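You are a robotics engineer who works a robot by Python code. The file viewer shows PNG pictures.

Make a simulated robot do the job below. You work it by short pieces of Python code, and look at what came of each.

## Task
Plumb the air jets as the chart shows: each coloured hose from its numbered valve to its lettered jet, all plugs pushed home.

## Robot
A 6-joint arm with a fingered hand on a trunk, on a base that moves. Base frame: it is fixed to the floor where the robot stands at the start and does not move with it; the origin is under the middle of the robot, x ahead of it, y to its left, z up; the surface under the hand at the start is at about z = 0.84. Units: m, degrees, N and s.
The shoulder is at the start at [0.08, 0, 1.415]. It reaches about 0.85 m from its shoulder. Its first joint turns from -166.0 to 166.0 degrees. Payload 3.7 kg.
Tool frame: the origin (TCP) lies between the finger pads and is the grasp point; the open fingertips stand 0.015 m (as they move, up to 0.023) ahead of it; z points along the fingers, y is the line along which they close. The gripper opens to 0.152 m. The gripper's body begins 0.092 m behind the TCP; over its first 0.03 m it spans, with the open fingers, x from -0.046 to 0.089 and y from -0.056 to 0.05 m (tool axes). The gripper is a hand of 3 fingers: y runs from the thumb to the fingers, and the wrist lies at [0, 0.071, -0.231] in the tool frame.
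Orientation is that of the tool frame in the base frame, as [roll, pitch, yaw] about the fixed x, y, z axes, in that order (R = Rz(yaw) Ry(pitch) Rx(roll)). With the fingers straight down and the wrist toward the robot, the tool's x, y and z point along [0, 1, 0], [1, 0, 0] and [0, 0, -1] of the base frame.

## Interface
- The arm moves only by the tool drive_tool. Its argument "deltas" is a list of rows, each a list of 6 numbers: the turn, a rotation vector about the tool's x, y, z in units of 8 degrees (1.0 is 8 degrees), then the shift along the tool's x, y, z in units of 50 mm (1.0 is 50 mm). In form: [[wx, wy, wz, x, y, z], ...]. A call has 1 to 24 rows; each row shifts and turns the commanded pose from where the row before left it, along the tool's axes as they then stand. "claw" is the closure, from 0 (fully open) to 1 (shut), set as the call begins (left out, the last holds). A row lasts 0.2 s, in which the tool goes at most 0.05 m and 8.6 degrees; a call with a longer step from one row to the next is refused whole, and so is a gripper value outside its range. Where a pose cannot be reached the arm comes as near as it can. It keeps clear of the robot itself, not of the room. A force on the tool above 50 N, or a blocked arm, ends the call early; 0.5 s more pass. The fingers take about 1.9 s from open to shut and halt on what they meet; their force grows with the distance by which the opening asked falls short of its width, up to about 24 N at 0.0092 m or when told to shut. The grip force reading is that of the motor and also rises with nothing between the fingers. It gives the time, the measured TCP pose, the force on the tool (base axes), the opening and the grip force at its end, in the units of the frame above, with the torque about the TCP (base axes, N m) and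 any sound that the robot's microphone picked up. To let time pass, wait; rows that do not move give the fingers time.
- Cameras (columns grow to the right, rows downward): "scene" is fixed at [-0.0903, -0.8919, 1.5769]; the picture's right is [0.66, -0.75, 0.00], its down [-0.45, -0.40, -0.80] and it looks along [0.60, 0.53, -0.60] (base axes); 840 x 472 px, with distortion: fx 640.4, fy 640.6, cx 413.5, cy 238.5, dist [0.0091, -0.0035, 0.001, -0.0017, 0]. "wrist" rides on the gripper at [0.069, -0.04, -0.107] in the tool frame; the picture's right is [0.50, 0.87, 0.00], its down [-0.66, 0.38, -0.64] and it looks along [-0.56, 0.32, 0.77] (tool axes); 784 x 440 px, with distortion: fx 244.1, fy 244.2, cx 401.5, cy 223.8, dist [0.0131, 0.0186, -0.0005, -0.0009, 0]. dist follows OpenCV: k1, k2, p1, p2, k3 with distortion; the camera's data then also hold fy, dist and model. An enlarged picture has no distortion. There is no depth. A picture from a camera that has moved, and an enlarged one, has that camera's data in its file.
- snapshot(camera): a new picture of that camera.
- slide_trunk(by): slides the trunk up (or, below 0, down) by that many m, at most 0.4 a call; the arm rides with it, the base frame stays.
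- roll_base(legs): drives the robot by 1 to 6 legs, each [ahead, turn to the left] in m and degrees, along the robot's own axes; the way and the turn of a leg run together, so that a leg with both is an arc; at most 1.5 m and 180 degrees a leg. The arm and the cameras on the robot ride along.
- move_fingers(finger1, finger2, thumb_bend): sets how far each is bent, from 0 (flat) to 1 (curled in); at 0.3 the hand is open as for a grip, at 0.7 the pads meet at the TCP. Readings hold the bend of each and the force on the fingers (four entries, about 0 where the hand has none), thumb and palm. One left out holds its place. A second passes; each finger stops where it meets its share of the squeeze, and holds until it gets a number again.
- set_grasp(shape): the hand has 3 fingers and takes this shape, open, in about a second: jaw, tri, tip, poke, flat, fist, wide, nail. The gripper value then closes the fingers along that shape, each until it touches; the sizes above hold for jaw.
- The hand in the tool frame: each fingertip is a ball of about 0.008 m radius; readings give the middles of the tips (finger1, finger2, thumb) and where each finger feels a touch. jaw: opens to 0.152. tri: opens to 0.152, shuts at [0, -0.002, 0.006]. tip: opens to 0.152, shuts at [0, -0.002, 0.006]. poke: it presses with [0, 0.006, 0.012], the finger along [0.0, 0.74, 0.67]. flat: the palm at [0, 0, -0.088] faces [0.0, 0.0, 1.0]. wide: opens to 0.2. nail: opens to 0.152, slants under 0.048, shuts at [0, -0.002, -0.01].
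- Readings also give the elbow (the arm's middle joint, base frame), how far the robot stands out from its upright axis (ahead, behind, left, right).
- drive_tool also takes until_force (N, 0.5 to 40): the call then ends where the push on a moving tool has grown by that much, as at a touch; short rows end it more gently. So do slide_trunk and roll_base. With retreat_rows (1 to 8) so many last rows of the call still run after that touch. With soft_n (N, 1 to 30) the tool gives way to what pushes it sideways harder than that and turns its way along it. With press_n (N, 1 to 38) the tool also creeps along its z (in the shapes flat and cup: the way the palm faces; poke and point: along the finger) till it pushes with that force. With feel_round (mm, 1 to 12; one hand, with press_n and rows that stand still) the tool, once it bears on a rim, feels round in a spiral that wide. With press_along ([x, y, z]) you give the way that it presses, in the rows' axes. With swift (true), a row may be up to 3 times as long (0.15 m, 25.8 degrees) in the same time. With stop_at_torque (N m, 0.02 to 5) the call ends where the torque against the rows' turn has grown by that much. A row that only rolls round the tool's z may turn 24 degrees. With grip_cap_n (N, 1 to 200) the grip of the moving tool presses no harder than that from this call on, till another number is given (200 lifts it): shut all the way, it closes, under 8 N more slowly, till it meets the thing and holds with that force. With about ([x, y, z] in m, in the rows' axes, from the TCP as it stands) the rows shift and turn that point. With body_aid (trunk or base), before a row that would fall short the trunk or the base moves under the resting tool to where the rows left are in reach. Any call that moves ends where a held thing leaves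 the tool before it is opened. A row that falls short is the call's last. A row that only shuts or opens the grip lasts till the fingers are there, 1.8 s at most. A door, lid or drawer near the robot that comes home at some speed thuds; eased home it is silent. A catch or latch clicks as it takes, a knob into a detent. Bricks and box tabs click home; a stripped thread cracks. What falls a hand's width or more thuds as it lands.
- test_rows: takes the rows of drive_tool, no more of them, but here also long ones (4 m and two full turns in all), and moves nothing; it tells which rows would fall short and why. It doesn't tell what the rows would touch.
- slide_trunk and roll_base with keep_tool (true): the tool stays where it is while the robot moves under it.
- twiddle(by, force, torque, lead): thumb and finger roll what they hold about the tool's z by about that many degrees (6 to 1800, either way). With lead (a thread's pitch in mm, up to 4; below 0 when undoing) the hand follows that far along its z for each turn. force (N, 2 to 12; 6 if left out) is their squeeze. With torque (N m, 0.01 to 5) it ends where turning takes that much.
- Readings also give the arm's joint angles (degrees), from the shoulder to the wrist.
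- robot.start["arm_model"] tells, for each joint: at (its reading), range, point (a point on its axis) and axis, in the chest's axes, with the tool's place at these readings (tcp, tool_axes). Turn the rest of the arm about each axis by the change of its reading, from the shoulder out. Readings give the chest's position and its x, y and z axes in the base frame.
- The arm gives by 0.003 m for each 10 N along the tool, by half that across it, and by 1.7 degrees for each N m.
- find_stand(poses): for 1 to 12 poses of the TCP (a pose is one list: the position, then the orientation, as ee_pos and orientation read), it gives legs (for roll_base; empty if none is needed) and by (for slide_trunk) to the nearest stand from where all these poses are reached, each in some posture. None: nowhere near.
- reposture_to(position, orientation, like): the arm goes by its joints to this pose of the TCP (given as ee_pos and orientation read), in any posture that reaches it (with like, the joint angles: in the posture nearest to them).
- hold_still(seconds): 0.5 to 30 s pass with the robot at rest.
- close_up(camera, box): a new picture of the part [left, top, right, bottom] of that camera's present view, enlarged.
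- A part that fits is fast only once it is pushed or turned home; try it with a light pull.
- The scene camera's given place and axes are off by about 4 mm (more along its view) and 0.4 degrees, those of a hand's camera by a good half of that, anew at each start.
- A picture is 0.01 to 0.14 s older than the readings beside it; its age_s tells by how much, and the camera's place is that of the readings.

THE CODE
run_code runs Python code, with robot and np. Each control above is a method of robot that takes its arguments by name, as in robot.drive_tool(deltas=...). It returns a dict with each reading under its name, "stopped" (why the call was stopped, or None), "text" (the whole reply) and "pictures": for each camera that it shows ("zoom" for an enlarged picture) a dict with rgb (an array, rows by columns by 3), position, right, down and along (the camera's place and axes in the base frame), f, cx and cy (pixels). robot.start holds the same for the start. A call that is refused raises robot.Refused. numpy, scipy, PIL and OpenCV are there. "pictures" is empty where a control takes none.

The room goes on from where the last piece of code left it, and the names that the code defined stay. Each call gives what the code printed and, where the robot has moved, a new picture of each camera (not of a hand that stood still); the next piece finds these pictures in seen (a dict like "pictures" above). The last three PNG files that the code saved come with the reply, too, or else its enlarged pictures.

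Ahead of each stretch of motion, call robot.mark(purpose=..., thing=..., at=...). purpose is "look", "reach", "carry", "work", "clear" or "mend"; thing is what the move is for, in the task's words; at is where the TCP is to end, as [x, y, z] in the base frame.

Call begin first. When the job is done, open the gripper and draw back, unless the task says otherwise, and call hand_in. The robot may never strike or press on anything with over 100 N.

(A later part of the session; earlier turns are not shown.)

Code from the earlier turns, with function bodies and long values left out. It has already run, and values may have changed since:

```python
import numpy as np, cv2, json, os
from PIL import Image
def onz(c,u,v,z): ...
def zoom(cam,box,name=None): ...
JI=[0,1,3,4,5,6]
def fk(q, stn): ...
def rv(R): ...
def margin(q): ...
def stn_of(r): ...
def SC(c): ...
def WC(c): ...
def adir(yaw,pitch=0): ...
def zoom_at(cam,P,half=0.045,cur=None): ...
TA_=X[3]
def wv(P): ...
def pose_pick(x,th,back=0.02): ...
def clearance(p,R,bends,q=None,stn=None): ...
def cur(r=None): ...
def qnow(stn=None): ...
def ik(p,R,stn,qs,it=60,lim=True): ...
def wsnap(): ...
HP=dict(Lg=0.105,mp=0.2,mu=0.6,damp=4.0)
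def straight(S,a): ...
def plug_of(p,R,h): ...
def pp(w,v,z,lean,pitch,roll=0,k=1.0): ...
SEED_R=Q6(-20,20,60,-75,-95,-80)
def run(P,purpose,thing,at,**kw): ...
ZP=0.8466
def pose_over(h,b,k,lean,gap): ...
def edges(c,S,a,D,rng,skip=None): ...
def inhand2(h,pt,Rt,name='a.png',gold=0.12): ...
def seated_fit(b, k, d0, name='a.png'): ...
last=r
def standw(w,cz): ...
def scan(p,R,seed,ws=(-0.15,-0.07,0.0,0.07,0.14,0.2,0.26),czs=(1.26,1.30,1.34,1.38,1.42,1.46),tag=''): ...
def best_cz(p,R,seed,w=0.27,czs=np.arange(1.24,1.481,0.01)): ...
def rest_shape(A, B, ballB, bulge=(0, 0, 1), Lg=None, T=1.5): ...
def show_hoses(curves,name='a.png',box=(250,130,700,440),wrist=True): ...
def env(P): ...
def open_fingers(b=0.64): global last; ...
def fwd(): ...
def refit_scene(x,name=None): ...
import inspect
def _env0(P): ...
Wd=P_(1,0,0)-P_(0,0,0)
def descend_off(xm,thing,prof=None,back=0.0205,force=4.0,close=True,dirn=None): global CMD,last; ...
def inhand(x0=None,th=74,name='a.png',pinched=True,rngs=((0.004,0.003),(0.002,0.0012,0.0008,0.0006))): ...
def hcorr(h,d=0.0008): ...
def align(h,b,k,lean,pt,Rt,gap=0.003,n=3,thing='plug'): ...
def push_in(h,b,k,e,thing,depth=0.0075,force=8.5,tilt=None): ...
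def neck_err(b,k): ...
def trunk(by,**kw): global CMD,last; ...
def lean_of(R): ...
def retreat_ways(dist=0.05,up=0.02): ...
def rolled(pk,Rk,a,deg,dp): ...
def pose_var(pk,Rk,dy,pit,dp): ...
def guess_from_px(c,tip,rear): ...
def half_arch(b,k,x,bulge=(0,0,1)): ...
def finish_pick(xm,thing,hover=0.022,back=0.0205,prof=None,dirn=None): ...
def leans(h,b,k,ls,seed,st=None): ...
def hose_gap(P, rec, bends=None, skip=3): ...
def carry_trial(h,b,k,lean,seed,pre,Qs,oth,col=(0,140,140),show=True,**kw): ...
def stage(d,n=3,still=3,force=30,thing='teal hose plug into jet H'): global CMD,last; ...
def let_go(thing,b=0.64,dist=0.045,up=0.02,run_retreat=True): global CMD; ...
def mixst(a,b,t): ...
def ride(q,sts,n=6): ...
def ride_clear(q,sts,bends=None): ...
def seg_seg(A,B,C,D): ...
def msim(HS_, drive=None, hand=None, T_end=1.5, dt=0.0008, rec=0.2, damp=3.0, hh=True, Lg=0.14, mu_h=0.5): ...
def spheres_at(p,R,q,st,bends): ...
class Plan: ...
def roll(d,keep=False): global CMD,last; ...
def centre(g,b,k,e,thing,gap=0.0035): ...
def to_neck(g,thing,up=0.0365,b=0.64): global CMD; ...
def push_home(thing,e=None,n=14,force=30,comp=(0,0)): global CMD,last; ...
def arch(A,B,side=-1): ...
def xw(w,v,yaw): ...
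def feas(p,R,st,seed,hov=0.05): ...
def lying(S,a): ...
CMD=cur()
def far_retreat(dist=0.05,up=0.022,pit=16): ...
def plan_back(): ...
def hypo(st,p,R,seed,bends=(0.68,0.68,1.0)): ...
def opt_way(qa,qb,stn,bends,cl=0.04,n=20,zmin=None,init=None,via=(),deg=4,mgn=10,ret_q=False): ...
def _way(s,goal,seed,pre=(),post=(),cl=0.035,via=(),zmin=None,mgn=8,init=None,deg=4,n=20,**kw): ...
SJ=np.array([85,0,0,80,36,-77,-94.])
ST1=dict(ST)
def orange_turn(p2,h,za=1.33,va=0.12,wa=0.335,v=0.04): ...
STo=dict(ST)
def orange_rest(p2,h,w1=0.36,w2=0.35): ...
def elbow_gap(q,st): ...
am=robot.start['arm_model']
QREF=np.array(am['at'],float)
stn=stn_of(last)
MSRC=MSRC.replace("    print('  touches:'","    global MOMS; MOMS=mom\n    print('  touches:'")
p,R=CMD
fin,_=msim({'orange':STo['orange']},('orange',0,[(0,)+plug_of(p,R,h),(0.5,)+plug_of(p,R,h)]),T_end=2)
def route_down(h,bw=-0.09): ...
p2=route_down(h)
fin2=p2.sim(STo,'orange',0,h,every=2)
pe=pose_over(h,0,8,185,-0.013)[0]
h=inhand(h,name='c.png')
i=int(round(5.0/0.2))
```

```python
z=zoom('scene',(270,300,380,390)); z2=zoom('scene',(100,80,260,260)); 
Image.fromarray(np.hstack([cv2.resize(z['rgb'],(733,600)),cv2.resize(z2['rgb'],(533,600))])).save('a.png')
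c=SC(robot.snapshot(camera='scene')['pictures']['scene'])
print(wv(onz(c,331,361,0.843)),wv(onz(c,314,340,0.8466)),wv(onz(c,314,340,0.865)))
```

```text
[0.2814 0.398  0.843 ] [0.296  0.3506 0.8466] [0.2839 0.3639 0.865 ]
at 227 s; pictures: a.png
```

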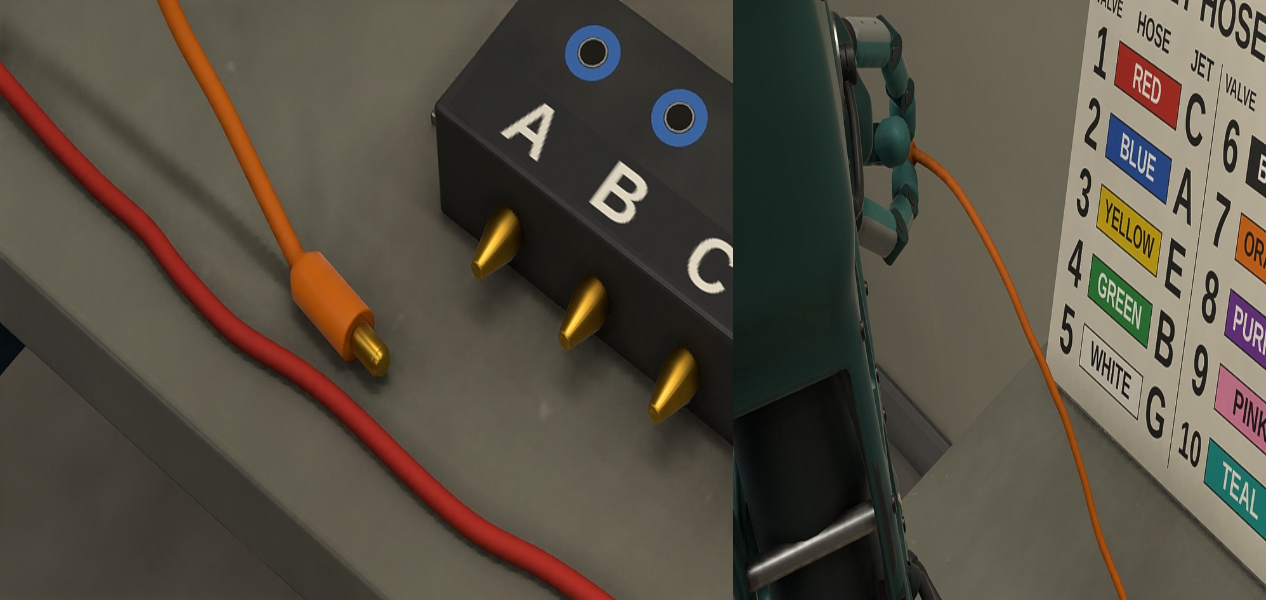

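```python
old="D-=nn[c]*(D*nn[c]).sum(1)[:,None]; Qn[c]-=D*np.minimum(1,HP['mu']*pen[c]/(np.linalg.norm(D,axis=1)+1e-12))[:,None]"
new="""D-=nn[c]*(D*nn[c]).sum(1)[:,None]; ci=np.nonzero(c)[0]; rl=(ci%n>=22); cor=D*np.minimum(1,HP['mu']*pen[c]/(np.linalg.norm(D,axis=1)+1e-12))[:,None]
            if rl.any():
                b0=ci[rl]//n*n; ax=Qn[b0+24]-Qn[b0+22]; lt=np.cross(ax,nn[ci[rl]]); ll=np.linalg.norm(lt,axis=1); lt/=ll[:,None]+1e-9; Dr=D[rl]; dl=(Dr*lt).sum(1); Da=Dr-lt*dl[:,None]; pr_=pen[ci[rl]]
                mul=np.where(ll>0.036,HP['mur'],HP['mu']); cor[rl]=Da*np.minimum(1,HP['mu']*pr_/(np.linalg.norm(Da,axis=1)+1e-12))[:,None]+lt*np.clip(dl,-mul*pr_,mul*pr_)[:,None]
            Qn[c]-=cor"""
assert old in MSRC; MSRC=MSRC.replace(old,new); exec(MSRC); HP['mur']=0.04
pr=hypo(stn_of(last),CMD[0],CMD[1],qnow()); pr.fr=[f for f in p2.fr if f[0]<5.2]
for mu,mp in ((0.6,0.3),(0.35,0.3),(0.35,0.15),(0.2,0.3)):
    HP['mu']=mu; HP['mp']=mp; f_=pr.sim({'orange':STo['orange']},'orange',0,h,png='b.png',T_end=3,damp=1.5); print(mu,mp,np.round(f_['orange'][[-3,-1]],3).tolist())
HP['mu']=0.6; HP['mp']=0.3
xR=refit_scene(xw(0.29,0.38,-100),'a.png')
```

```text
touches: {} T 5.1 max moment 0.0609
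0.6 0.3 [[0.428, 0.212, 0.846], [0.393, 0.188, 0.846]]
  touches: {} T 5.1 max moment 0.0609
0.35 0.3 [[0.428, 0.212, 0.846], [0.393, 0.188, 0.846]]
  touches: {} T 5.1 max moment 0.0607
0.35 0.15 [[0.444, 0.235, 0.846], [0.411, 0.207, 0.846]]
  touches: {} T 5.1 max moment 0.0609
0.2 0.3 [[0.428, 0.212, 0.846], [0.393, 0.188, 0.846]]
scene: [0.2901 0.3771 0.8466] yaw -98.2 [97] 0.027
at 230 s; pictures: b.png, a.png
```

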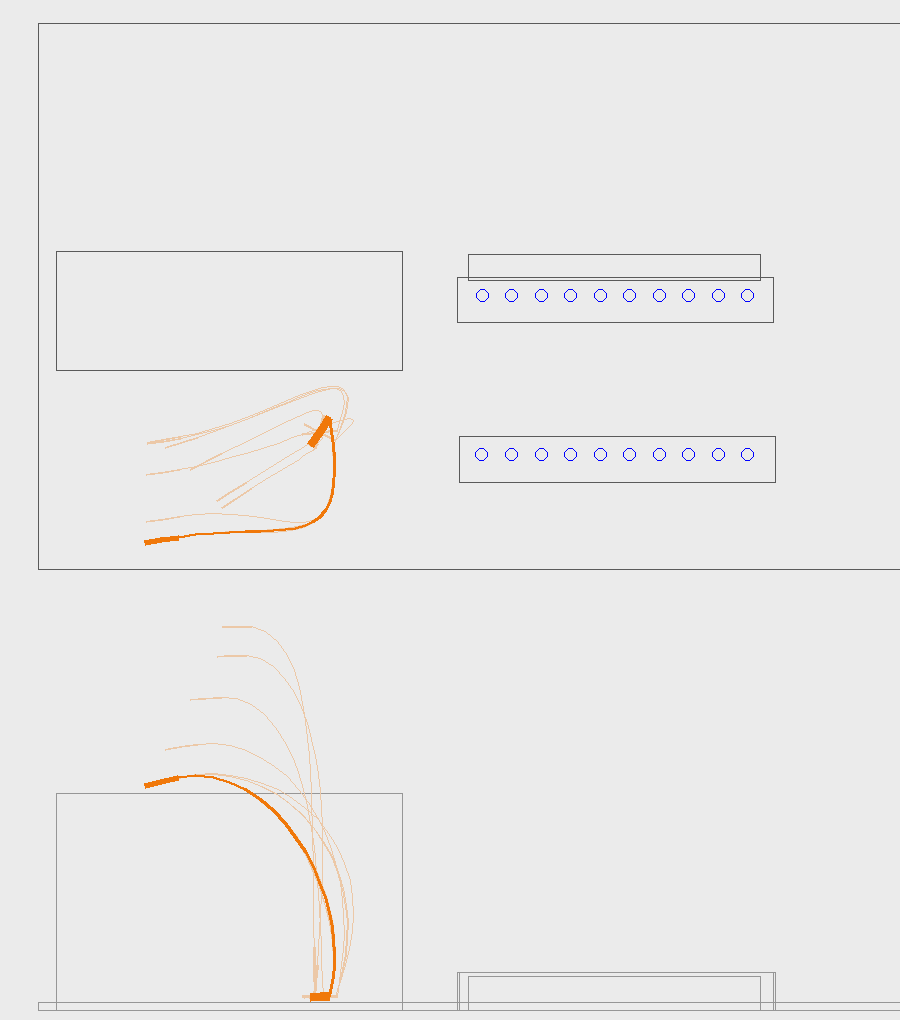

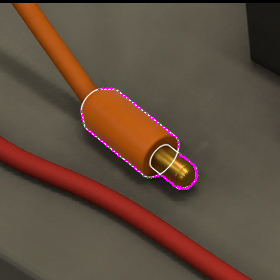

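```python
for mu,mp,mur in ((0.6,0.3,0.002),(0.6,0.1,0.005),(0.3,0.1,0.005),(0.1,0.3,0.002),(0.1,0.1,0.005)):
    HP.update(mu=mu,mp=mp,mur=mur); f_=pr.sim({'orange':STo['orange']},'orange',0,h,png='b.png',T_end=3,damp=1.0); print(mu,mp,mur,np.round(f_['orange'][[-3,-1]],3).tolist())
HP.update(mu=0.6,mp=0.3,mur=0.003)
xR=refit_scene(xR,'a.png')
```

```text
touches: {} T 5.1 max moment 0.0609
0.6 0.3 0.002 [[0.466, 0.256, 0.846], [0.448, 0.217, 0.846]]
  touches: {} T 5.1 max moment 0.0607
0.6 0.1 0.005 [[0.345, 0.334, 0.846], [0.335, 0.292, 0.846]]
  touches: {} T 5.1 max moment 0.0607
0.3 0.1 0.005 [[0.421, 0.303, 0.846], [0.418, 0.26, 0.846]]
  touches: {} T 5.1 max moment 0.0609
0.1 0.3 0.002 [[0.33, 0.34, 0.846], [0.338, 0.298, 0.846]]
  touches: {} T 5.1 max moment 0.0607
0.1 0.1 0.005 [[0.453, 0.28, 0.846], [0.414, 0.299, 0.846]]
scene: [0.2901 0.3771 0.8466] yaw -98.2 [96] 0.023
at 231 s; pictures: b.png, a.png
```

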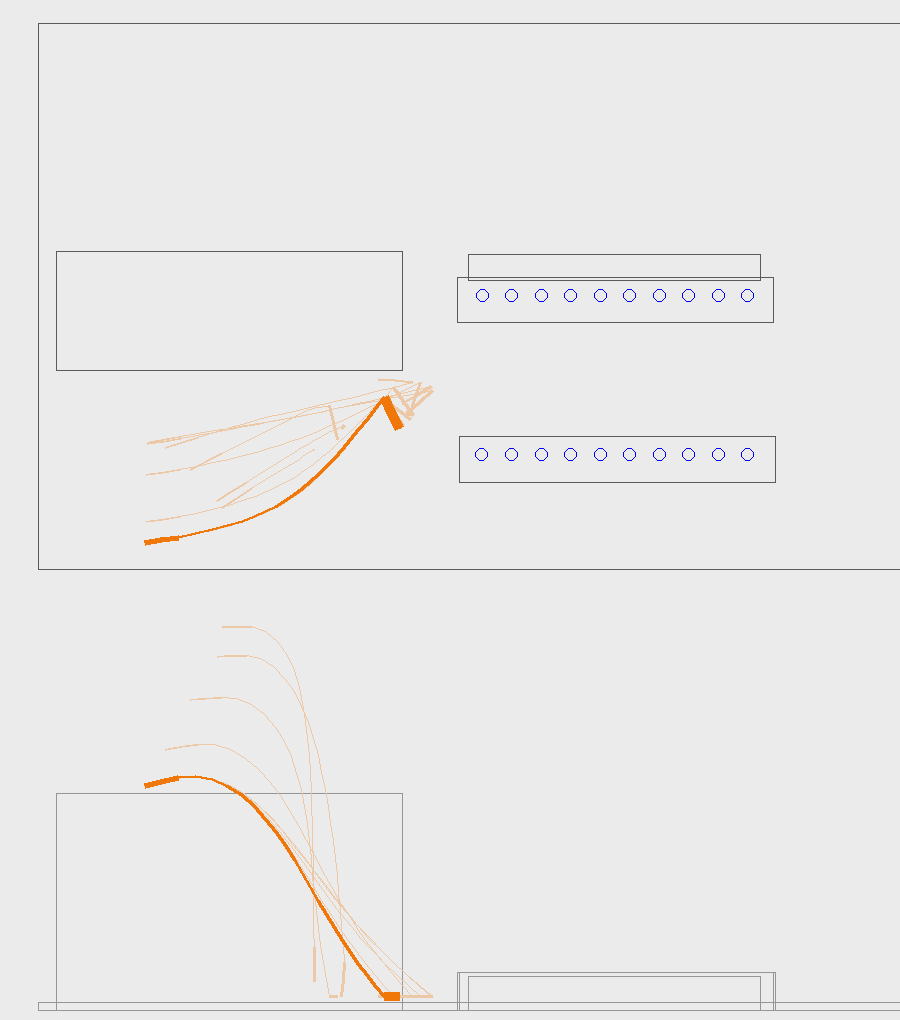

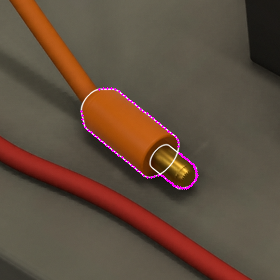

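```python
p,R=CMD
Q_=rest_shape(plug_of(p,R,h),(wv(xR[:3]),wv(adir(xR[3]))),True); STo['orange']=(Q_,(0,0)); STo['red']=(ST1['red'][0],(0,0))
stn=stn_of(last); Sv=np.array([18,35,0,42,-20,-101,143.])
for lean in (10,20,30):
    print(lean,[(lambda a:(round(a[0]),round(a[1],2),np.round(a[2][JI]).astype(int).tolist()))(best_cz(*pose_over(h,1,6,lean,g),Sv,w=0.262)) for g in (0.015,-0.015)])
sF=standw(0.262,stn[3]); s0=stn
for (w_,v_,z_) in ((0.66,0.36,1.20),(0.62,0.36,1.24),(0.70,0.40,1.16)):
  for az,pit in ((30,0),(30,-30),(45,-30),(20,-20)):
    b=None
    for ro in range(-90,91,15):
        p_,R_,_=pp(w_,v_,z_,az,pit,ro); q,e=ik(p_,R_,sF,np.array([0,0,0,130,30,-80,130.]),it=25,lim=False); m=min(margin(q),(elbow_gap(q,sF)-0.07)*500)
        if e<1e-3 and (b is None or m>b[0]): b=(round(m),ro,np.round(q[JI]).astype(int).tolist())
    print((w_,v_,z_),az,pit,b)
```

```text
10 [(13, np.float64(1.43), [21, 39, 33, -14, -99, 147]), (13, np.float64(1.4), [21, 39, 33, -14, -99, 147])]
20 [(16, np.float64(1.45), [18, 34, 36, -16, -96, 141]), (16, np.float64(1.42), [18, 34, 36, -16, -96, 141])]
30 [(20, np.float64(1.47), [14, 30, 40, -19, -94, 135]), (20, np.float64(1.44), [14, 30, 40, -19, -94, 135])]
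(0.66, 0.36, 1.2) 30 0 (18, -90, [-59, -15, 129, -78, -65, 153])
(0.66, 0.36, 1.2) 30 -30 (8, 30, [34, 1, 137, 83, -84, 164])
(0.66, 0.36, 1.2) 45 -30 (11, 30, [32, 10, 126, 93, -93, 161])
(0.66, 0.36, 1.2) 20 -20 (-2, -45, [-51, -10, 149, -58, -72, 172])
(0.62, 0.36, 1.24) 30 0 (9, -90, [-70, -15, 138, -81, -76, 146])
(0.62, 0.36, 1.24) 30 -30 (-4, 30, [41, 3, 148, 88, -89, 176])
(0.62, 0.36, 1.24) 45 -30 (-1, 30, [37, 10, 137, 97, -95, 173])
(0.62, 0.36, 1.24) 20 -20 (4, -75, [-68, -9, 136, -91, -77, 168])
(0.7, 0.4, 1.16) 30 0 (14, -75, [-41, -15, 132, -56, -55, 151])
(0.7, 0.4, 1.16) 30 -30 (20, 30, [36, 5, 121, 86, -85, 152])
(0.7, 0.4, 1.16) 45 -30 (24, 15, [34, 8, 122, 87, -91, 143])
(0.7, 0.4, 1.16) 20 -20 (5, 30, [33, 4, 131, 69, -83, 167])
at 231 s; pictures: none, as the robot has not moved
```

```python
stn=stn_of(last)
for bw in (-0.08,-0.03):
  for (w_,v_,y_) in ((0.42,0.335,-98),(0.44,0.36,-95),(0.455,0.38,-92),(0.455,0.41,-92),(0.455,0.38,-100)):
    st=standw(bw,stn[3]); p_,R_=pose_pick(xw(w_,v_,y_),74); o=[]
    for dz in (0,0.022):
        q,e=ik(p_+[0,0,dz],R_,st,SEED_R,lim=False); o.append((round(margin(q)),round(q[3]),round(e,3)))
    q,e=ik(p_,R_,st,SEED_R,lim=False)
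    print(bw,(w_,v_,y_),o,{k:(round(float(a[0]),3),a[1]) for k,a in clearance(p_,R_,[.64,.64,1],q,st).items() if a[0]<0.03 and k!='table'})
  for (w_,v_,y_) in ((0.44,-0.11,90),(0.42,-0.11,90),(0.40,-0.11,100)):
    st=standw(bw,stn[3]); p_,R_=pose_pick(xw(w_,v_,y_),70); q,e=ik(p_,R_,st,np.array([-55,10,0,70,40,-45,120.]),lim=False)
    print('  L',(w_,v_,y_),np.round(q[JI]),round(e,3),{k:(round(float(a[0]),3),a[1]) for k,a in clearance(p_,R_,[.64,.64,1],q,st).items() if a[0]<0.03 and k!='table'})
```

```text
-0.08 (0.42, 0.335, -98) [(12, 14, np.float64(0.061)), (12, 14, np.float64(0.026))] {'chart': (0.022, 'f2.0'), 'chartfoot': (0.023, 'f2.1')}
-0.08 (0.44, 0.36, -95) [(12, 14, np.float64(0.064)), (12, 14, np.float64(0.163))] {'chart': (0.009, 'f2.0'), 'chartfoot': (0.021, 'f2.1')}
-0.08 (0.455, 0.38, -92) [(12, 14, np.float64(0.062)), (12, 14, np.float64(0.175))] {'jets': (0.026, 'f1.1'), 'chart': (0.016, 'f2.0')}
-0.08 (0.455, 0.41, -92) [(12, 14, np.float64(0.043)), (22, 32, np.float64(0.167))] {'jets': (0.006, 'f1.1')}
-0.08 (0.455, 0.38, -100) [(23, 32, np.float64(0.331)), (12, 14, np.float64(0.065))] {'chart': (0.022, 'f2.0')}
  L (0.44, -0.11, 90) [-40.  51.  19.  81. -41.  71.] 0.404 {'chart': (0.009, 'f1.1'), 'chartfoot': (0.011, 'f1.1')}
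  L (0.42, -0.11, 90) [-41.  64.  14. 103. -40.  43.] 0.238 {'chart': (0.027, 'f1.1'), 'chartfoot': (0.026, 'f1.1')}
  L (0.4, -0.11, 100) [-41.  68.  14.  97. -45.  40.] 0.344 {}
-0.03 (0.42, 0.335, -98) [(14, 28, np.float64(0.0)), (6, 43, np.float64(0.0))] {'chart': (0.022, 'f2.0'), 'chartfoot': (0.023, 'f2.1')}
-0.03 (0.44, 0.36, -95) [(18, 28, np.float64(0.0)), (11, 43, np.float64(0.0))] {'chart': (0.009, 'f2.0'), 'chartfoot': (0.021, 'f2.1')}
-0.03 (0.455, 0.38, -92) [(21, 29, np.float64(0.0)), (15, 44, np.float64(0.0))] {'jets': (0.026, 'f1.1'), 'chart': (0.016, 'f2.0')}
-0.03 (0.455, 0.41, -92) [(21, 38, np.float64(0.0)), (16, 49, np.float64(0.0))] {'jets': (0.006, 'f1.1')}
-0.03 (0.455, 0.38, -100) [(12, 14, np.float64(0.107)), (14, 31, np.float64(0.0))] {'chart': (0.022, 'f2.0')}
  L (0.44, -0.11, 90) [-43.  57.  14.  97. -38.  53.] 0.283 {'chart': (0.009, 'f1.1'), 'chartfoot': (0.011, 'f1.1')}
  L (0.42, -0.11, 90) [-45.  57.  14. 100. -37.  51.] 0.227 {'chart': (0.027, 'f1.1'), 'chartfoot': (0.026, 'f1.1')}
  L (0.4, -0.11, 100) [-44.  63.  14.  98. -44.  43.] 0.275 {}
at 231 s; pictures: none, as the robot has not moved
```

```python
def dirv(az,pit): return np.array([np.cos(np.radians(az))*np.cos(np.radians(pit)),-np.sin(np.radians(az))*np.cos(np.radians(pit)),-np.sin(np.radians(pit))])
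HANG={}
Qh=straight(np.array([0,0,0.]),np.array([0,1.,0])); Qh[:,2]=2.0
for pit in (-80,-60,-40,-20,0,20,40,55,70,80):
    a=dirv(270,pit); f_,_=msim({'x':(Qh,(0,0))},('x',0,[(0,np.array([0,0,2.0]),a),(0.5,np.array([0,0,2.0]),a)]),T_end=4,damp=6); Qh=f_['x'] if pit>-80 else f_['x']; pin=np.array([0,0,2.0])-a*0.022
    HANG[pit]=(pin[1]-Qh[-1][1],pin[2]-Qh[-1][2],MOMS[-1])
print({k:np.round(v,3).tolist() for k,v in HANG.items()})
```

```text
touches: {} T 0.5 max moment 0.0230
  touches: {} T 0.5 max moment 0.0250
  touches: {} T 0.5 max moment 0.0392
  touches: {} T 0.5 max moment 0.0522
  touches: {} T 0.5 max moment 0.0636
  touches: {} T 0.5 max moment 0.0731
  touches: {} T 0.5 max moment 0.0802
  touches: {} T 0.5 max moment 0.0833
  touches: {} T 0.5 max moment 0.0854
  touches: {} T 0.5 max moment 0.0862
{-80: [0.013, 0.486, 0.008], -60: [0.038, 0.482, 0.022], -40: [0.061, 0.473, 0.037], -20: [0.083, 0.459, 0.05], 0: [0.101, 0.443, 0.061], 20: [0.115, 0.423, 0.071], 40: [0.126, 0.402, 0.078], 55: [0.131, 0.385, 0.082], 70: [0.134, 0.368, 0.084], 80: [0.135, 0.357, 0.085]}
at 231 s; pictures: none, as the robot has not moved
```

```python
HP.update(mu=0.6,mp=0.2,mur=0.004)
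def cone_route(h,bw=None,dz=0.0,v=0.035):
    p2=Plan(); ph,Rh=pose_over(h,0,8,185,0.011)
    if bw is not None: p2.roll(bw)
    T=[(0.14,[0.33,0.02,1.222],110,42),(0.26,[0.305,0.085,1.202],145,62),(0.38,[0.29,0.17,1.195],180,72),(0.50,[0.305,0.27,1.195],220,66),(0.62,[0.335,0.38,1.17],255,58),(0.76,[0.35,0.52,1.10],262,60),(0.88,[0.36,0.63,1.02],265,74)]
    vias=[(t,np.array(x)+[0,0,dz],np.array([0.006,0.01,0.003 if t<0.6 else 0.01]),dirv(a,b),0.04) for t,x,a,b in T]
    p2.way((ph+[0,0,0.035]-Wd*0.008,Rh),SJ,post=[(ph,Rh,0.5)],via=vias,deg=9,n=50,v=v,w=7); return p2
TH=70
p2=cone_route(h); fin2=p2.sim(STo,'orange',0,h,every=2,damp=1.0); TH=74; p2.show(h,2); print(p2.ok,fin2['orange'][[-3,-1]],np.round(MOMS[::2],3)); print(np.round([c[-1] for c in p2.rec['orange'][::2]],3).tolist()); print([round(elbow_gap(f[3],f[4]),3) for f in p2.fr[::2]])
```

```text
rows 40 ikerr 0.0000 margin 7 (18, [6, -6, 140, 39, -108, -44]) max dq 12 end [59, 11, 71, 28, -68, -75] {'plugH': (0.0194, 'f1.tip', 39), 'h_teal': (0.0208, 'f1.tip', 39)}
  touches: {'orange/red': (0.0, 0.8), 'orange/f2.0': (3.5, 4.7)} T 8.5 max moment 0.0764
0.0 [ 0.28  -0.005  1.112] [-0.17 -0.96 -0.23] 205 [-63   2 124   9 -66  99]
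0.4 [0.286 0.001 1.104] [-0.12 -0.93 -0.34] 201 [-66   1 121   1 -63  96]
0.8 [ 0.305 -0.006  1.137] [-0.14 -0.88 -0.45] 201 [-65   5 123   1 -71  85]
1.2 [ 0.322 -0.006  1.188] [-0.24 -0.8  -0.54] 208 [-57  11 129  11 -87  69]
1.6 [0.325 0.01  1.209] [-0.31 -0.7  -0.65] 216 [-50  12 133  19 -97  54]
2.0 [0.319 0.03  1.208] [-0.33 -0.58 -0.75] 223 [ -44   10  137   24 -103   39]
2.4 [0.306 0.055 1.189] [-0.32 -0.45 -0.83] 231 [ -38    5  138   29 -106   22]
2.8 [0.29  0.088 1.169] [-0.29 -0.35 -0.89] 239 [ -28   -1  139   35 -107    1]
3.2 [0.295 0.138 1.172] [-0.17 -0.34 -0.92] 244 [ -13   -4  139   42 -107  -21]
3.6 [0.319 0.199 1.169] [-0.   -0.27 -0.96] 241 [   1   -6  140   42 -108  -38]
4.0 [0.341 0.261 1.144] [ 0.1  -0.1  -0.99] 235 [   9   -7  140   34 -108  -50]
4.4 [0.353 0.324 1.111] [ 0.12  0.1  -0.99] 227 [  15   -7  140   23 -108  -58]
4.8 [0.356 0.389 1.083] [ 0.06  0.3  -0.95] 217 [  19   -8  140   12 -108  -64]
5.2 [0.351 0.457 1.066] [-0.04  0.44 -0.9 ] 204 [  22   -7  140    1 -107  -66]
5.6 [0.351 0.522 1.063] [-0.1   0.46 -0.88] 192 [  30   -7  137   -2 -103  -65]
6.0 [0.362 0.578 1.046] [-0.06  0.34 -0.94] 189 [ 43  -5 127   9 -95 -65]
6.4 [0.362 0.627 1.005] [-0.04  0.22 -0.97] 187 [ 52  -2 113  17 -87 -68]
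6.8 [0.353 0.666 0.953] [-0.07  0.14 -0.99] 187 [ 58   2  97  19 -81 -73]
7.2 [0.353 0.694 0.913] [-0.1   0.05 -0.99] 187 [ 60   8  81  21 -77 -75]
7.6 [0.375 0.698 0.922] [-0.01  0.   -1.  ] 185 [ 60  10  78  27 -74 -73]
8.0 [0.381 0.698 0.902] [-0. -0. -1.] 185 [ 59  11  71  28 -68 -75]
True [[0.3141 0.34   0.8463]
 [0.306  0.2978 0.8462]] [0.043 0.038 0.051 0.063 0.069 0.072 0.07  0.071 0.076 0.076 0.066 0.062 0.062 0.053 0.059 0.058 0.06  0.058 0.058 0.057 0.048 0.049 0.049 0.049 0.049]
[[0.288, 0.39, 0.847], [0.333, 0.321, 0.846], [0.303, 0.262, 0.843], [0.317, 0.18, 0.843], [0.316, 0.178, 0.843], [0.38, 0.164, 0.843], [0.388, 0.167, 0.843], [0.388, 0.167, 0.843], [0.389, 0.175, 0.843], [0.391, 0.306, 0.843], [0.374, 0.353, 0.843], [0.375, 0.359, 0.843], [0.375, 0.359, 0.843], [0.375, 0.36, 0.843], [0.375, 0.236, 0.843], [0.34, 0.226, 0.843], [0.312, 0.253, 0.846], [0.301, 0.265, 0.846], [0.301, 0.281, 0.846], [0.306, 0.298, 0.846], [0.306, 0.298, 0.846], [0.306, 0.298, 0.846], [0.306, 0.298, 0.846], [0.306, 0.298, 0.846], [0.306, 0.298, 0.846]]
[np.float64(0.162), np.float64(0.156), np.float64(0.168), np.float64(0.194), np.float64(0.208), np.float64(0.207), np.float64(0.193), np.float64(0.168), np.float64(0.148), np.float64(0.141), np.float64(0.136), np.float64(0.133), np.float64(0.131), np.float64(0.131), np.float64(0.134), np.float64(0.142), np.float64(0.154), np.float64(0.166), np.float64(0.182), np.float64(0.186), np.float64(0.191)]
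at 231 s; pictures: a.png
```

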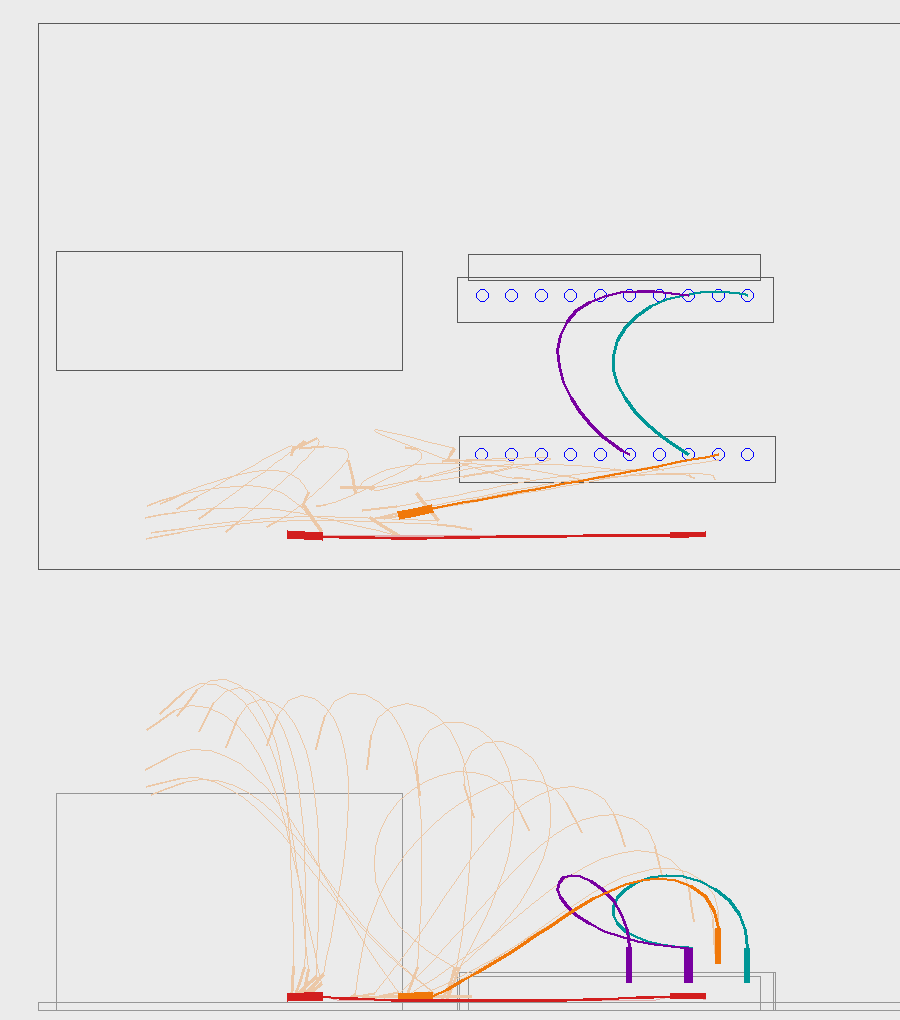

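```python
def cone_route(h,bw=None,dz=0.0,v=0.035,dw=0.0):
    p2=Plan(); ph,Rh=pose_over(h,0,8,185,0.011)
    if bw is not None: p2.roll(bw,keep=True)
    T=[(0.14,[0.33,0.0,1.218],110,45),(0.26,[0.315,0.06,1.197],145,68),(0.38,[0.305,0.14,1.188],180,78),(0.50,[0.315,0.23,1.19],225,72),(0.62,[0.34,0.35,1.17],258,60),(0.76,[0.35,0.50,1.10],262,60),(0.88,[0.36,0.62,1.02],265,74)]
    vias=[(t,np.array(x)+[dw*(t<0.7),0,dz],np.array([0.006,0.01,0.003 if t<0.6 else 0.01]),dirv(a,b),0.025) for t,x,a,b in T]
    p2.way((ph+[0,0,0.035]-Wd*0.008,Rh),SJ,post=[(ph,Rh,0.5)],via=vias,deg=9,n=50,v=v,w=7,mgn=5); return p2
TH=70
p2=cone_route(h,-0.17); fin2=p2.sim(STo,'orange',0,h,every=2,damp=1.0); TH=74; p2.show(h,2); print(p2.ok,fin2['orange'][[-3,-1]],np.round(MOMS[::2],3)); print(np.round([c[-1] for c in p2.rec['orange'][::2]],3).tolist())
```

```text
ride {} margin 23
rows 40 ikerr 0.0000 margin 4 (21, [-30, 3, 136, -27, -111, -2]) max dq 10 end [48, 22, 54, 27, -58, -67] {'plugH': (0.0194, 'f1.tip', 39), 'h_teal': (0.0208, 'f1.tip', 39)}
  touches: {'orange/red': (0.0, 3.3), 'purple/orange': (9.7, 12.5)} T 11.0 max moment 0.0798
0.0 [ 0.28  -0.005  1.112] [-0.17 -0.96 -0.23] 205 [-63   2 124   9 -66  99]
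0.4 [ 0.28  -0.005  1.112] [-0.17 -0.96 -0.23] 205 [-62   3 123  10 -66  98]
0.8 [ 0.28  -0.005  1.112] [-0.17 -0.96 -0.23] 205 [-59   4 121  13 -66  95]
1.2 [ 0.28  -0.005  1.112] [-0.17 -0.96 -0.23] 205 [-55   6 119  17 -66  91]
1.5 [ 0.28  -0.005  1.112] [-0.17 -0.96 -0.23] 205 [-52   9 116  20 -66  88]
1.9 [ 0.28  -0.005  1.112] [-0.17 -0.96 -0.23] 205 [-50  10 114  22 -67  87]
2.5 [ 0.28  -0.005  1.112] [-0.17 -0.96 -0.23] 205 [-49  10 114  22 -67  86]
2.9 [ 0.284 -0.013  1.155] [-0.13 -0.96 -0.24] 203 [-52  12 117  16 -66  86]
3.3 [ 0.302 -0.019  1.188] [-0.16 -0.91 -0.38] 204 [-51  16 117  16 -74  74]
3.7 [ 0.317 -0.02   1.2  ] [-0.22 -0.82 -0.53] 208 [-48  19 116  18 -82  61]
4.1 [ 0.327 -0.016  1.201] [-0.27 -0.69 -0.67] 214 [-44  21 115  21 -90  46]
4.5 [ 0.328 -0.005  1.195] [-0.31 -0.55 -0.78] 221 [-39  22 115  25 -98  32]
4.9 [0.32  0.018 1.184] [-0.33 -0.4  -0.86] 229 [ -34   21  116   28 -105   16]
5.3 [0.306 0.063 1.167] [-0.26 -0.26 -0.93] 232 [ -29   16  122   25 -110    3]
5.7 [0.309 0.117 1.159] [-0.11 -0.17 -0.98] 222 [ -29   10  131   13 -111    0]
6.1 [0.321 0.168 1.157] [-0.01 -0.06 -1.  ] 209 [ -31    7  135   -1 -111    1]
6.5 [0.332 0.226 1.155] [ 0.06  0.07 -1.  ] 196 [ -32    5  137  -15 -111    1]
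6.9 [0.339 0.293 1.147] [ 0.06  0.24 -0.97] 184 [ -30    3  136  -27 -111   -2]
7.3 [0.342 0.363 1.131] [-0.    0.39 -0.92] 175 [ -24    1  135  -34 -110   -7]
7.7 [0.345 0.427 1.108] [-0.07  0.47 -0.88] 170 [ -14   -1  132  -33 -105  -15]
8.1 [0.35  0.486 1.081] [-0.1   0.46 -0.88] 171 [  0  -3 128 -25 -97 -23]
8.5 [0.359 0.543 1.056] [-0.06  0.38 -0.92] 173 [ 16  -2 122 -12 -86 -31]
8.9 [0.363 0.598 1.023] [-0.03  0.27 -0.96] 174 [ 29   0 111   0 -78 -37]
9.3 [0.358 0.643 0.976] [-0.04  0.15 -0.99] 175 [ 39   4  97   9 -72 -43]
9.7 [0.356 0.677 0.929] [-0.06  0.03 -1.  ] 180 [ 46  12  79  18 -69 -54]
10.1 [0.375 0.697 0.923] [-0. -0. -1.] 185 [ 49  20  63  25 -64 -64]
10.5 [0.381 0.698 0.902] [-0. -0. -1.] 185 [ 48  22  54  27 -58 -67]
True [[0.4696 0.355  0.8463]
 [0.5123 0.36   0.8462]] [0.043 0.036 0.039 0.038 0.038 0.038 0.038 0.042 0.058 0.064 0.068 0.071 0.073 0.073 0.075 0.076 0.078 0.078 0.078 0.067 0.057 0.064 0.07  0.069 0.051 0.046
 0.046 0.046 0.045 0.045 0.045 0.045]
[[0.288, 0.39, 0.847], [0.342, 0.323, 0.846], [0.288, 0.302, 0.846], [0.291, 0.302, 0.846], [0.291, 0.302, 0.846], [0.292, 0.302, 0.846], [0.292, 0.302, 0.846], [0.291, 0.295, 0.846], [0.29, 0.282, 0.843], [0.291, 0.211, 0.843], [0.304, 0.186, 0.843], [0.338, 0.167, 0.843], [0.364, 0.158, 0.843], [0.365, 0.158, 0.843], [0.37, 0.162, 0.843], [0.402, 0.229, 0.843], [0.428, 0.345, 0.854], [0.42, 0.388, 0.851], [0.504, 0.351, 0.843], [0.511, 0.299, 0.843], [0.507, 0.3, 0.846], [0.505, 0.301, 0.846], [0.504, 0.323, 0.843], [0.508, 0.346, 0.843], [0.512, 0.347, 0.846], [0.511, 0.348, 0.846], [0.513, 0.354, 0.846], [0.512, 0.359, 0.846], [0.512, 0.359, 0.846], [0.512, 0.36, 0.846], [0.512, 0.36, 0.846], [0.512, 0.36, 0.846]]
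at 231 s; pictures: a.png
```

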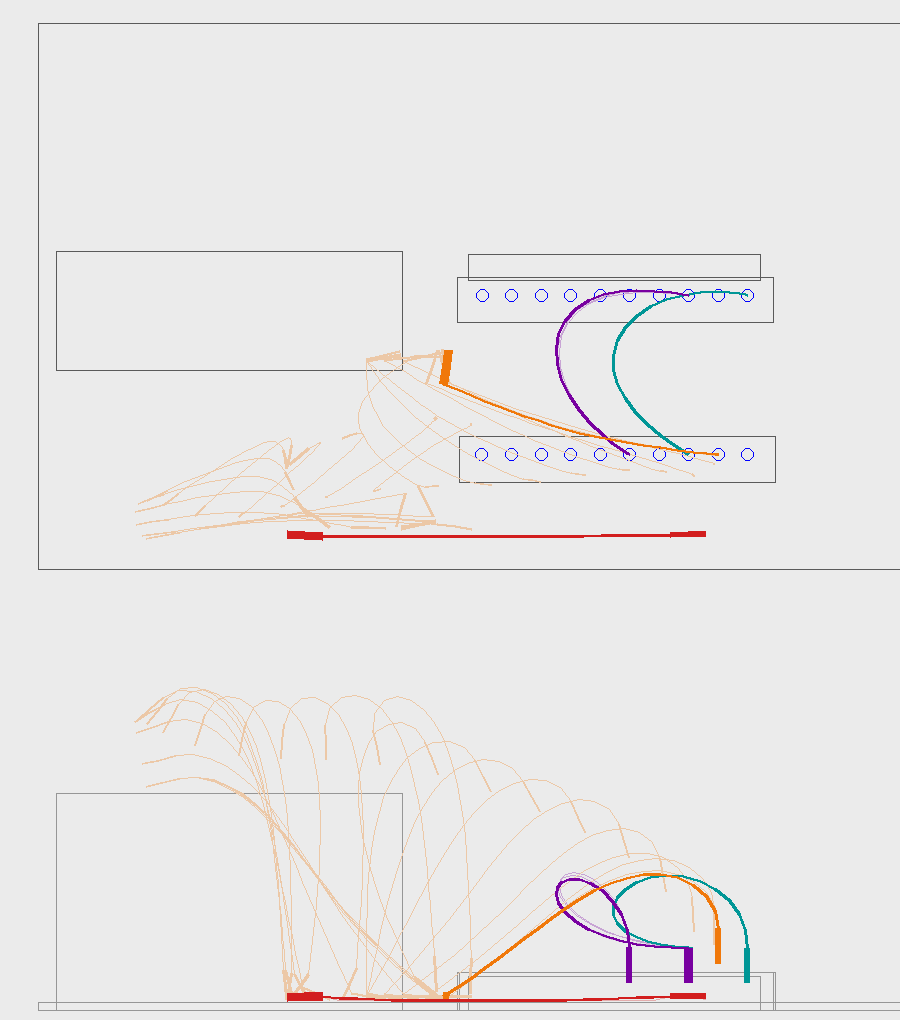

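```python
def low_route(h,za=1.19,wp=0.27,zp=1.0,tilt=62,va=-0.04,v=0.035,bw=None):
    p2=Plan(); ph,Rh=pose_over(h,0,8,185,0.011)
    if bw is not None: p2.roll(bw,keep=True)
    T=[(0.12,[0.30,va,za],115,40),(0.27,[wp,va+0.06,(za+zp)/2],155,tilt-4),(0.42,[wp,0.17,zp],195,tilt),(0.56,[wp,0.33,zp],235,tilt),(0.70,[wp+0.02,0.49,zp],250,tilt+3),(0.86,[0.34,0.63,0.99],260,78)]
    vias=[(t,np.array(x),np.array([0.008,0.012,0.008]),dirv(a,b),0.035) for t,x,a,b in T]
    p2.way((ph+[0,0,0.035]-Wd*0.008,Rh),SJ,post=[(ph,Rh,0.5)],via=vias,deg=8,n=44,v=v,w=7,mgn=5); return p2
TH=70; p2=low_route(h); TH=74; p2.show(h,3); ims=[]
for mu,mp,mur in ((0.6,0.2,0.004),(0.3,0.3,0.002),(1.0,0.3,0.01),(0.6,0.1,0.01)):
    HP.update(mu=mu,mp=mp,mur=mur); fin2=p2.sim(STo,'orange',0,h,every=2,damp=1.0); a=fin2['orange'][-1]-fin2['orange'][-3]
    print(mu,mp,mur,np.round(fin2['orange'][-3],3),'yaw %.0f'%np.degrees(np.arctan2(-a[1],a[0]))); ims.append(np.array(Image.open('a.png'))[230:600,100:])
Image.fromarray(np.vstack([np.hstack(ims[:2]),np.hstack(ims[2:])])).save('a.png'); HP.update(mu=0.6,mp=0.2,mur=0.004)
st=stn_of(last)
for bw in (-0.08,-0.11,-0.14):
    p_,R_=pose_pick(xw(0.30,0.36,-95),74); print(bw,[(lambda q:(round(margin(q[0])),round(q[0][3]),round(q[1],3)))(ik(p_+[0,0,dz],R_,standw(bw,1.47),SEED_R,lim=False)) for dz in (0,0.022)])
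```

```text
rows 36 ikerr 0.0000 margin 5 (18, [-19, -15, 129, 4, -110, -24]) max dq 12 end [59, 11, 71, 28, -68, -75] {'plugH': (0.0194, 'f1.tip', 35), 'h_teal': (0.0208, 'f1.tip', 35)}
0.0 [ 0.28  -0.005  1.112] [-0.17 -0.96 -0.23] 205 [-63   2 124   9 -66  99]
0.6 [ 0.301 -0.037  1.148] [-0.24 -0.87 -0.43] 205 [-63  13 121   8 -80  86]
1.2 [ 0.289 -0.057  1.172] [-0.35 -0.68 -0.64] 211 [-64  19 120  10 -96  70]
1.8 [ 0.269 -0.026  1.122] [-0.46 -0.43 -0.78] 218 [ -60   15  122   14 -107   54]
2.4 [0.26  0.043 1.046] [-0.51 -0.2  -0.84] 222 [ -54    5  122   15 -110   38]
3.0 [0.259 0.129 0.99 ] [-0.49 -0.02 -0.87] 223 [ -43   -5  124   12 -110   18]
3.6 [0.262 0.228 0.965] [-0.41  0.17 -0.9 ] 224 [ -26  -14  128    6 -110  -12]
4.2 [0.269 0.33  0.97 ] [-0.31  0.32 -0.9 ] 224 [  -1  -17  132    1 -110  -47]
4.8 [0.278 0.428 0.978] [-0.24  0.37 -0.9 ] 220 [  25  -14  131    2 -108  -74]
5.4 [0.297 0.526 0.976] [-0.17  0.32 -0.93] 211 [  46   -8  122   10 -101  -86]
6.0 [0.332 0.616 0.967] [-0.08  0.19 -0.98] 199 [ 57   0 105  20 -91 -82]
6.6 [0.372 0.685 0.942] [-0.01  0.02 -1.  ] 187 [ 59   8  85  26 -78 -73]
7.2 [0.381 0.698 0.902] [-0. -0. -1.] 185 [ 59  11  71  28 -68 -75]
  touches: {'orange/red': (0.0, 0.0), 'purple/orange': (7.1, 9.2)} T 7.7 max moment 0.0642
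0.6 0.2 0.004 [0.422 0.336 0.846] yaw 79
  touches: {'orange/red': (0.0, 0.0)} T 7.7 max moment 0.0679
0.3 0.3 0.002 [0.399 0.334 0.846] yaw 80
  touches: {'orange/red': (0.0, 0.0)} T 7.7 max moment 0.0734
1.0 0.3 0.01 [0.397 0.325 0.849] yaw 86
  touches: {'orange/red': (0.0, 0.0)} T 7.7 max moment 0.0625
0.6 0.1 0.01 [0.407 0.334 0.846] yaw 77
-0.08 [(4, 64, np.float64(0.0)), (0, 71, np.float64(0.0))]
-0.11 [(7, 55, np.float64(0.0)), (3, 63, np.float64(0.0))]
-0.14 [(12, 44, np.float64(0.0)), (7, 54, np.float64(0.0))]
at 231 s; pictures: a.png
```

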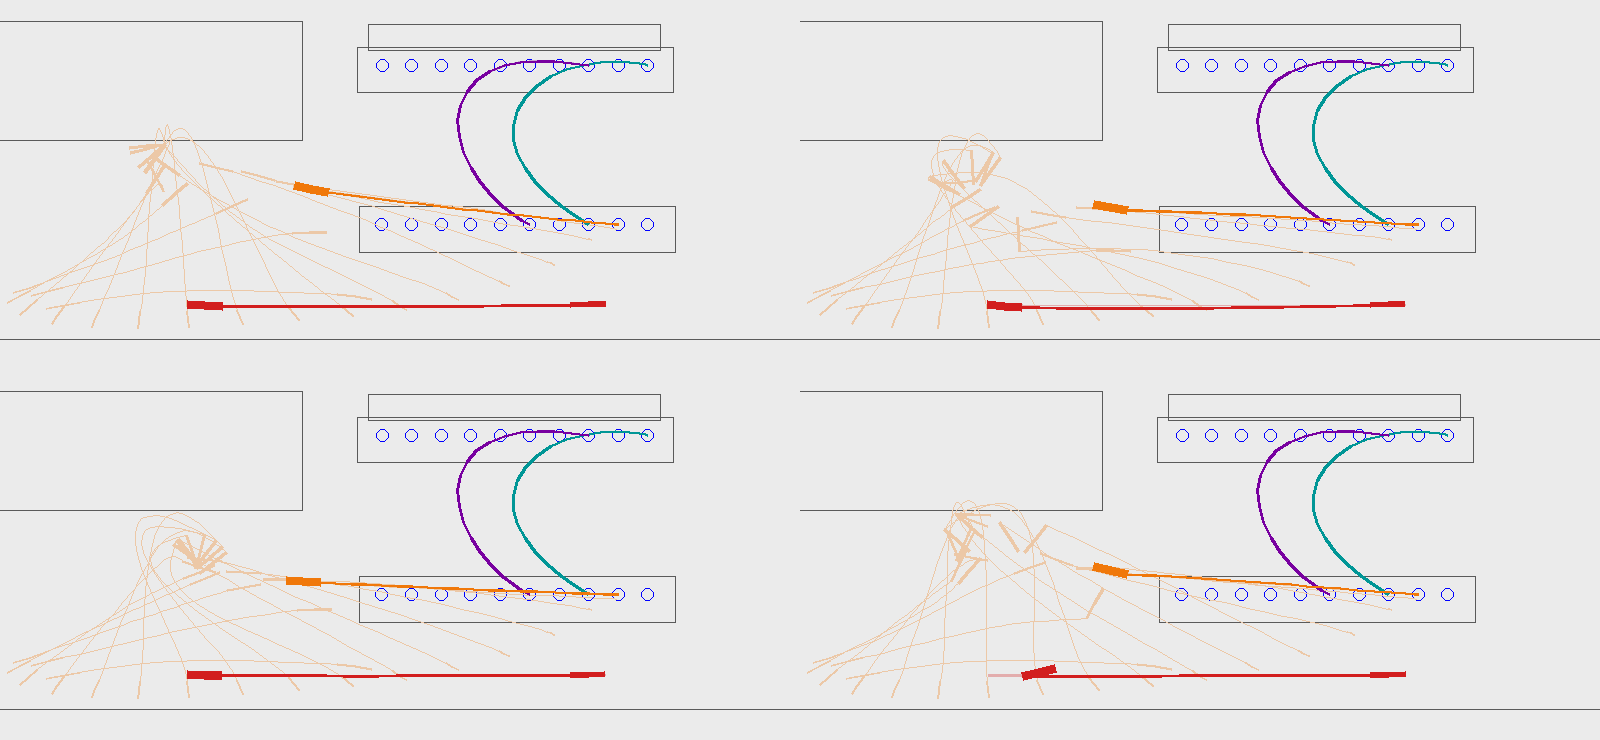

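```python
PO=p2.steps[0][1]; pe=pose_over(h,0,8,185,-0.013)[0]
run(PO[:24],'carry','orange hose plug to jet I',pe)
h=inhand(h,name='c.png')
```

```text
err mm [-1.7 -0.7  2.9] deg [-0.21 -0.18 -0.  ]
stopped: None | time_s 236.0 | ee_pos [0.3161, -0.3999, 1.0019] | force [0.7, 0.8, 0.5] | wrist_torque [-0.02, -0.01, -0.01] | bend [0.69, 0.69, 1.0] | finger forces [10.4, 10.6, 0.0, 0.1, 0.1, 0.0] | joint angles [23.9, -13.9, 0.0, 131.3, 1.8, -108.2, -72.8] | chest position [-0.0443, -0.4133, 1.4648]
   extra: {'touch': [[0.0059, 0.0079, 0.0114], [-0.0068, 0.0076, 0.0087], None], "joints allow a turn about the tool's z of": [10.0, -30.0]}
in hand: shoulder [ 0.0015 -0.0129  0.0161] theta 73.5 skew 2.2 pinch back 0.0240 x 0.0005 out 0.0035 [94] med 0.111 tipmid 0.0002
at 236 s; pictures: scene, wrist, c.png
```

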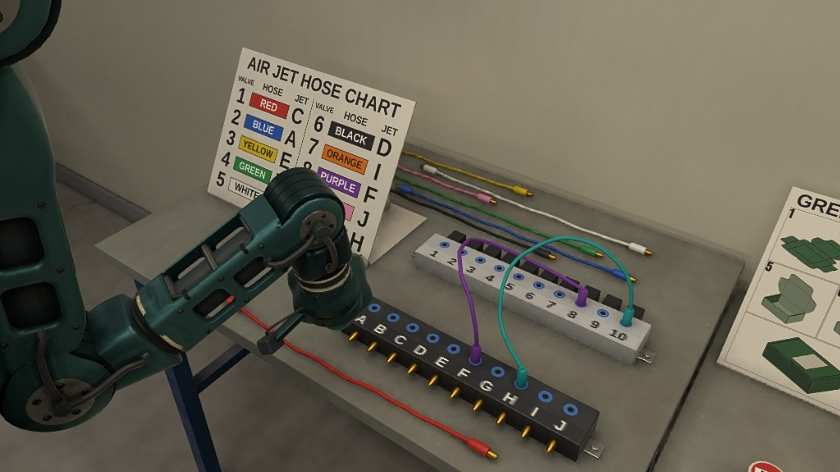

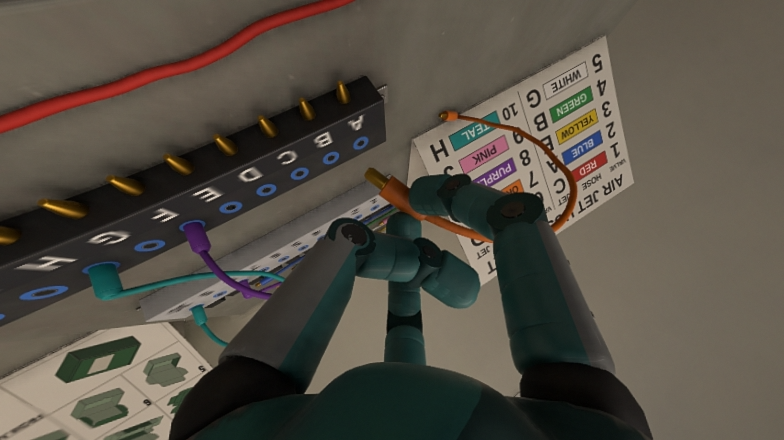

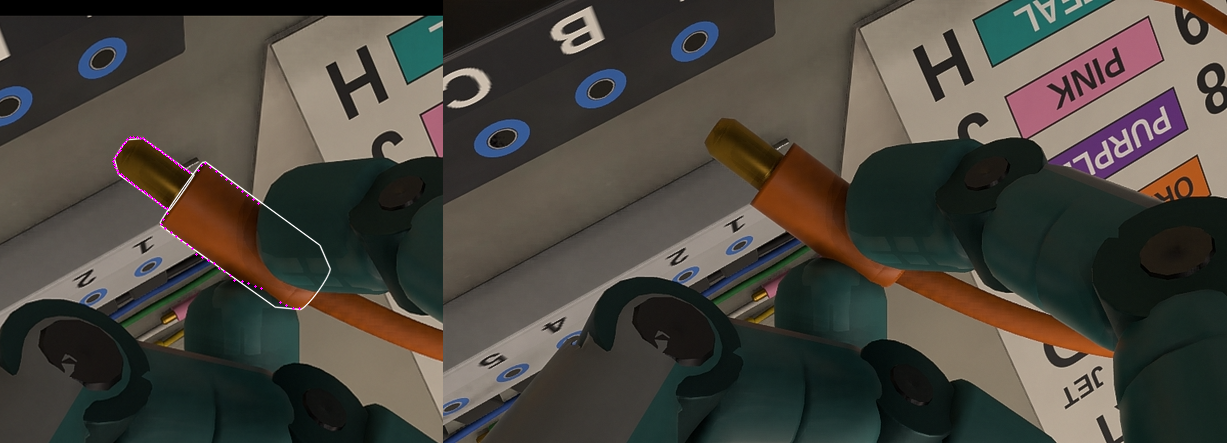

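```python
c=WC(wsnap()); A=onz(c,449,116,ZP); print(wv(A))
z=zoom_at('wrist',A,0.06); Image.fromarray(z['rgb']).save('b.png')
```

```text
[0.4683 0.2365 0.8466]
at 236 s; pictures: b.png
```

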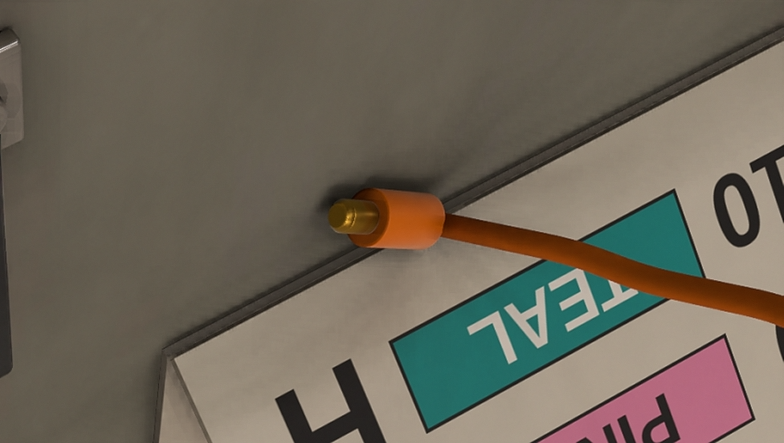

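```python
xR=guess_from_px(z,(331,215),(444,221)); print(wv(xR[:3]),np.degrees(xR[3]-TA_)); p,R=CMD
Q_=rest_shape(plug_of(p,R,h),(wv(xR[:3]),wv(adir(xR[3]))),True); STo['orange']=(Q_,(0,0))
def rest_route(h):
    p2=Plan(); ph,Rh=pose_over(h,0,8,185,0.011)
    vias=[(0.4,np.array([0.275,0.58,1.0]),0.006,dirv(250,62),0.05),(0.75,np.array([0.325,0.69,0.975]),0.006,dirv(260,80),0.06)]
    p2.way((ph+[0,0,0.03]-Wd*0.012,Rh),SJ,post=[(ph,Rh,0.5)],via=vias,deg=5,n=20,v=0.035,w=7,mgn=5); return p2
p2=rest_route(h); ims=[]
for mu,mp,mur in ((0.6,0.2,0.004),(0.3,0.3,0.002),(1.0,0.3,0.01),(0.6,0.1,0.01)):
    HP.update(mu=mu,mp=mp,mur=mur); fin2=p2.sim(STo,'orange',0,h,every=2,damp=1.0); a=fin2['orange'][-1]-fin2['orange'][-3]
    print(mu,mp,mur,np.round(fin2['orange'][-3],3),'yaw %.0f'%np.degrees(np.arctan2(-a[1],a[0]))); ims.append(np.array(Image.open('a.png'))[230:600,100:])
Image.fromarray(np.vstack([np.hstack(ims[:2]),np.hstack(ims[2:])])).save('a.png'); HP.update(mu=0.6,mp=0.2,mur=0.004); p2.show(h,2)
```

```text
[0.4624 0.2446 0.8466] -122.39531814126852
rows 14 ikerr 0.0000 margin 9 (0, [28, -13, 130, 3, -106, -75]) max dq 8 end [59, 12, 67, 33, -66, -77] {'plugH': (0.019, 'f1.tip', 13), 'h_teal': (0.0206, 'f1.tip', 13)}
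  touches: {} T 3.3 max moment 0.0636
0.6 0.2 0.004 [0.406 0.334 0.846] yaw 91
  touches: {} T 3.3 max moment 0.0621
0.3 0.3 0.002 [0.388 0.333 0.846] yaw 67
  touches: {'purple/orange': (2.6, 4.8)} T 3.3 max moment 0.0733
1.0 0.3 0.01 [0.418 0.333 0.846] yaw 82
  touches: {'purple/orange': (2.8, 4.8)} T 3.3 max moment 0.0570
0.6 0.1 0.01 [0.434 0.341 0.846] yaw 133
0.0 [0.278 0.429 0.978] [-0.26  0.42 -0.87] 220 [  24  -14  131    2 -108  -73]
0.4 [0.277 0.474 0.978] [-0.24  0.42 -0.88] 214 [  34  -13  129    4 -103  -79]
0.8 [0.271 0.537 0.981] [-0.2   0.42 -0.88] 205 [ 49 -12 127   8 -98 -86]
1.2 [0.278 0.598 0.975] [-0.16  0.38 -0.91] 198 [ 59  -8 118  14 -92 -90]
1.6 [0.3   0.653 0.963] [-0.1   0.27 -0.96] 194 [ 65  -1 103  22 -87 -88]
2.0 [0.335 0.692 0.947] [-0.03  0.11 -0.99] 189 [ 65   6  87  28 -80 -82]
2.4 [0.371 0.698 0.923] [-0.    0.01 -1.  ] 185 [ 61  10  75  32 -71 -75]
2.8 [0.381 0.698 0.902] [-0.  0. -1.] 185 [ 59  12  67  33 -66 -77]
at 236 s; pictures: a.png
```

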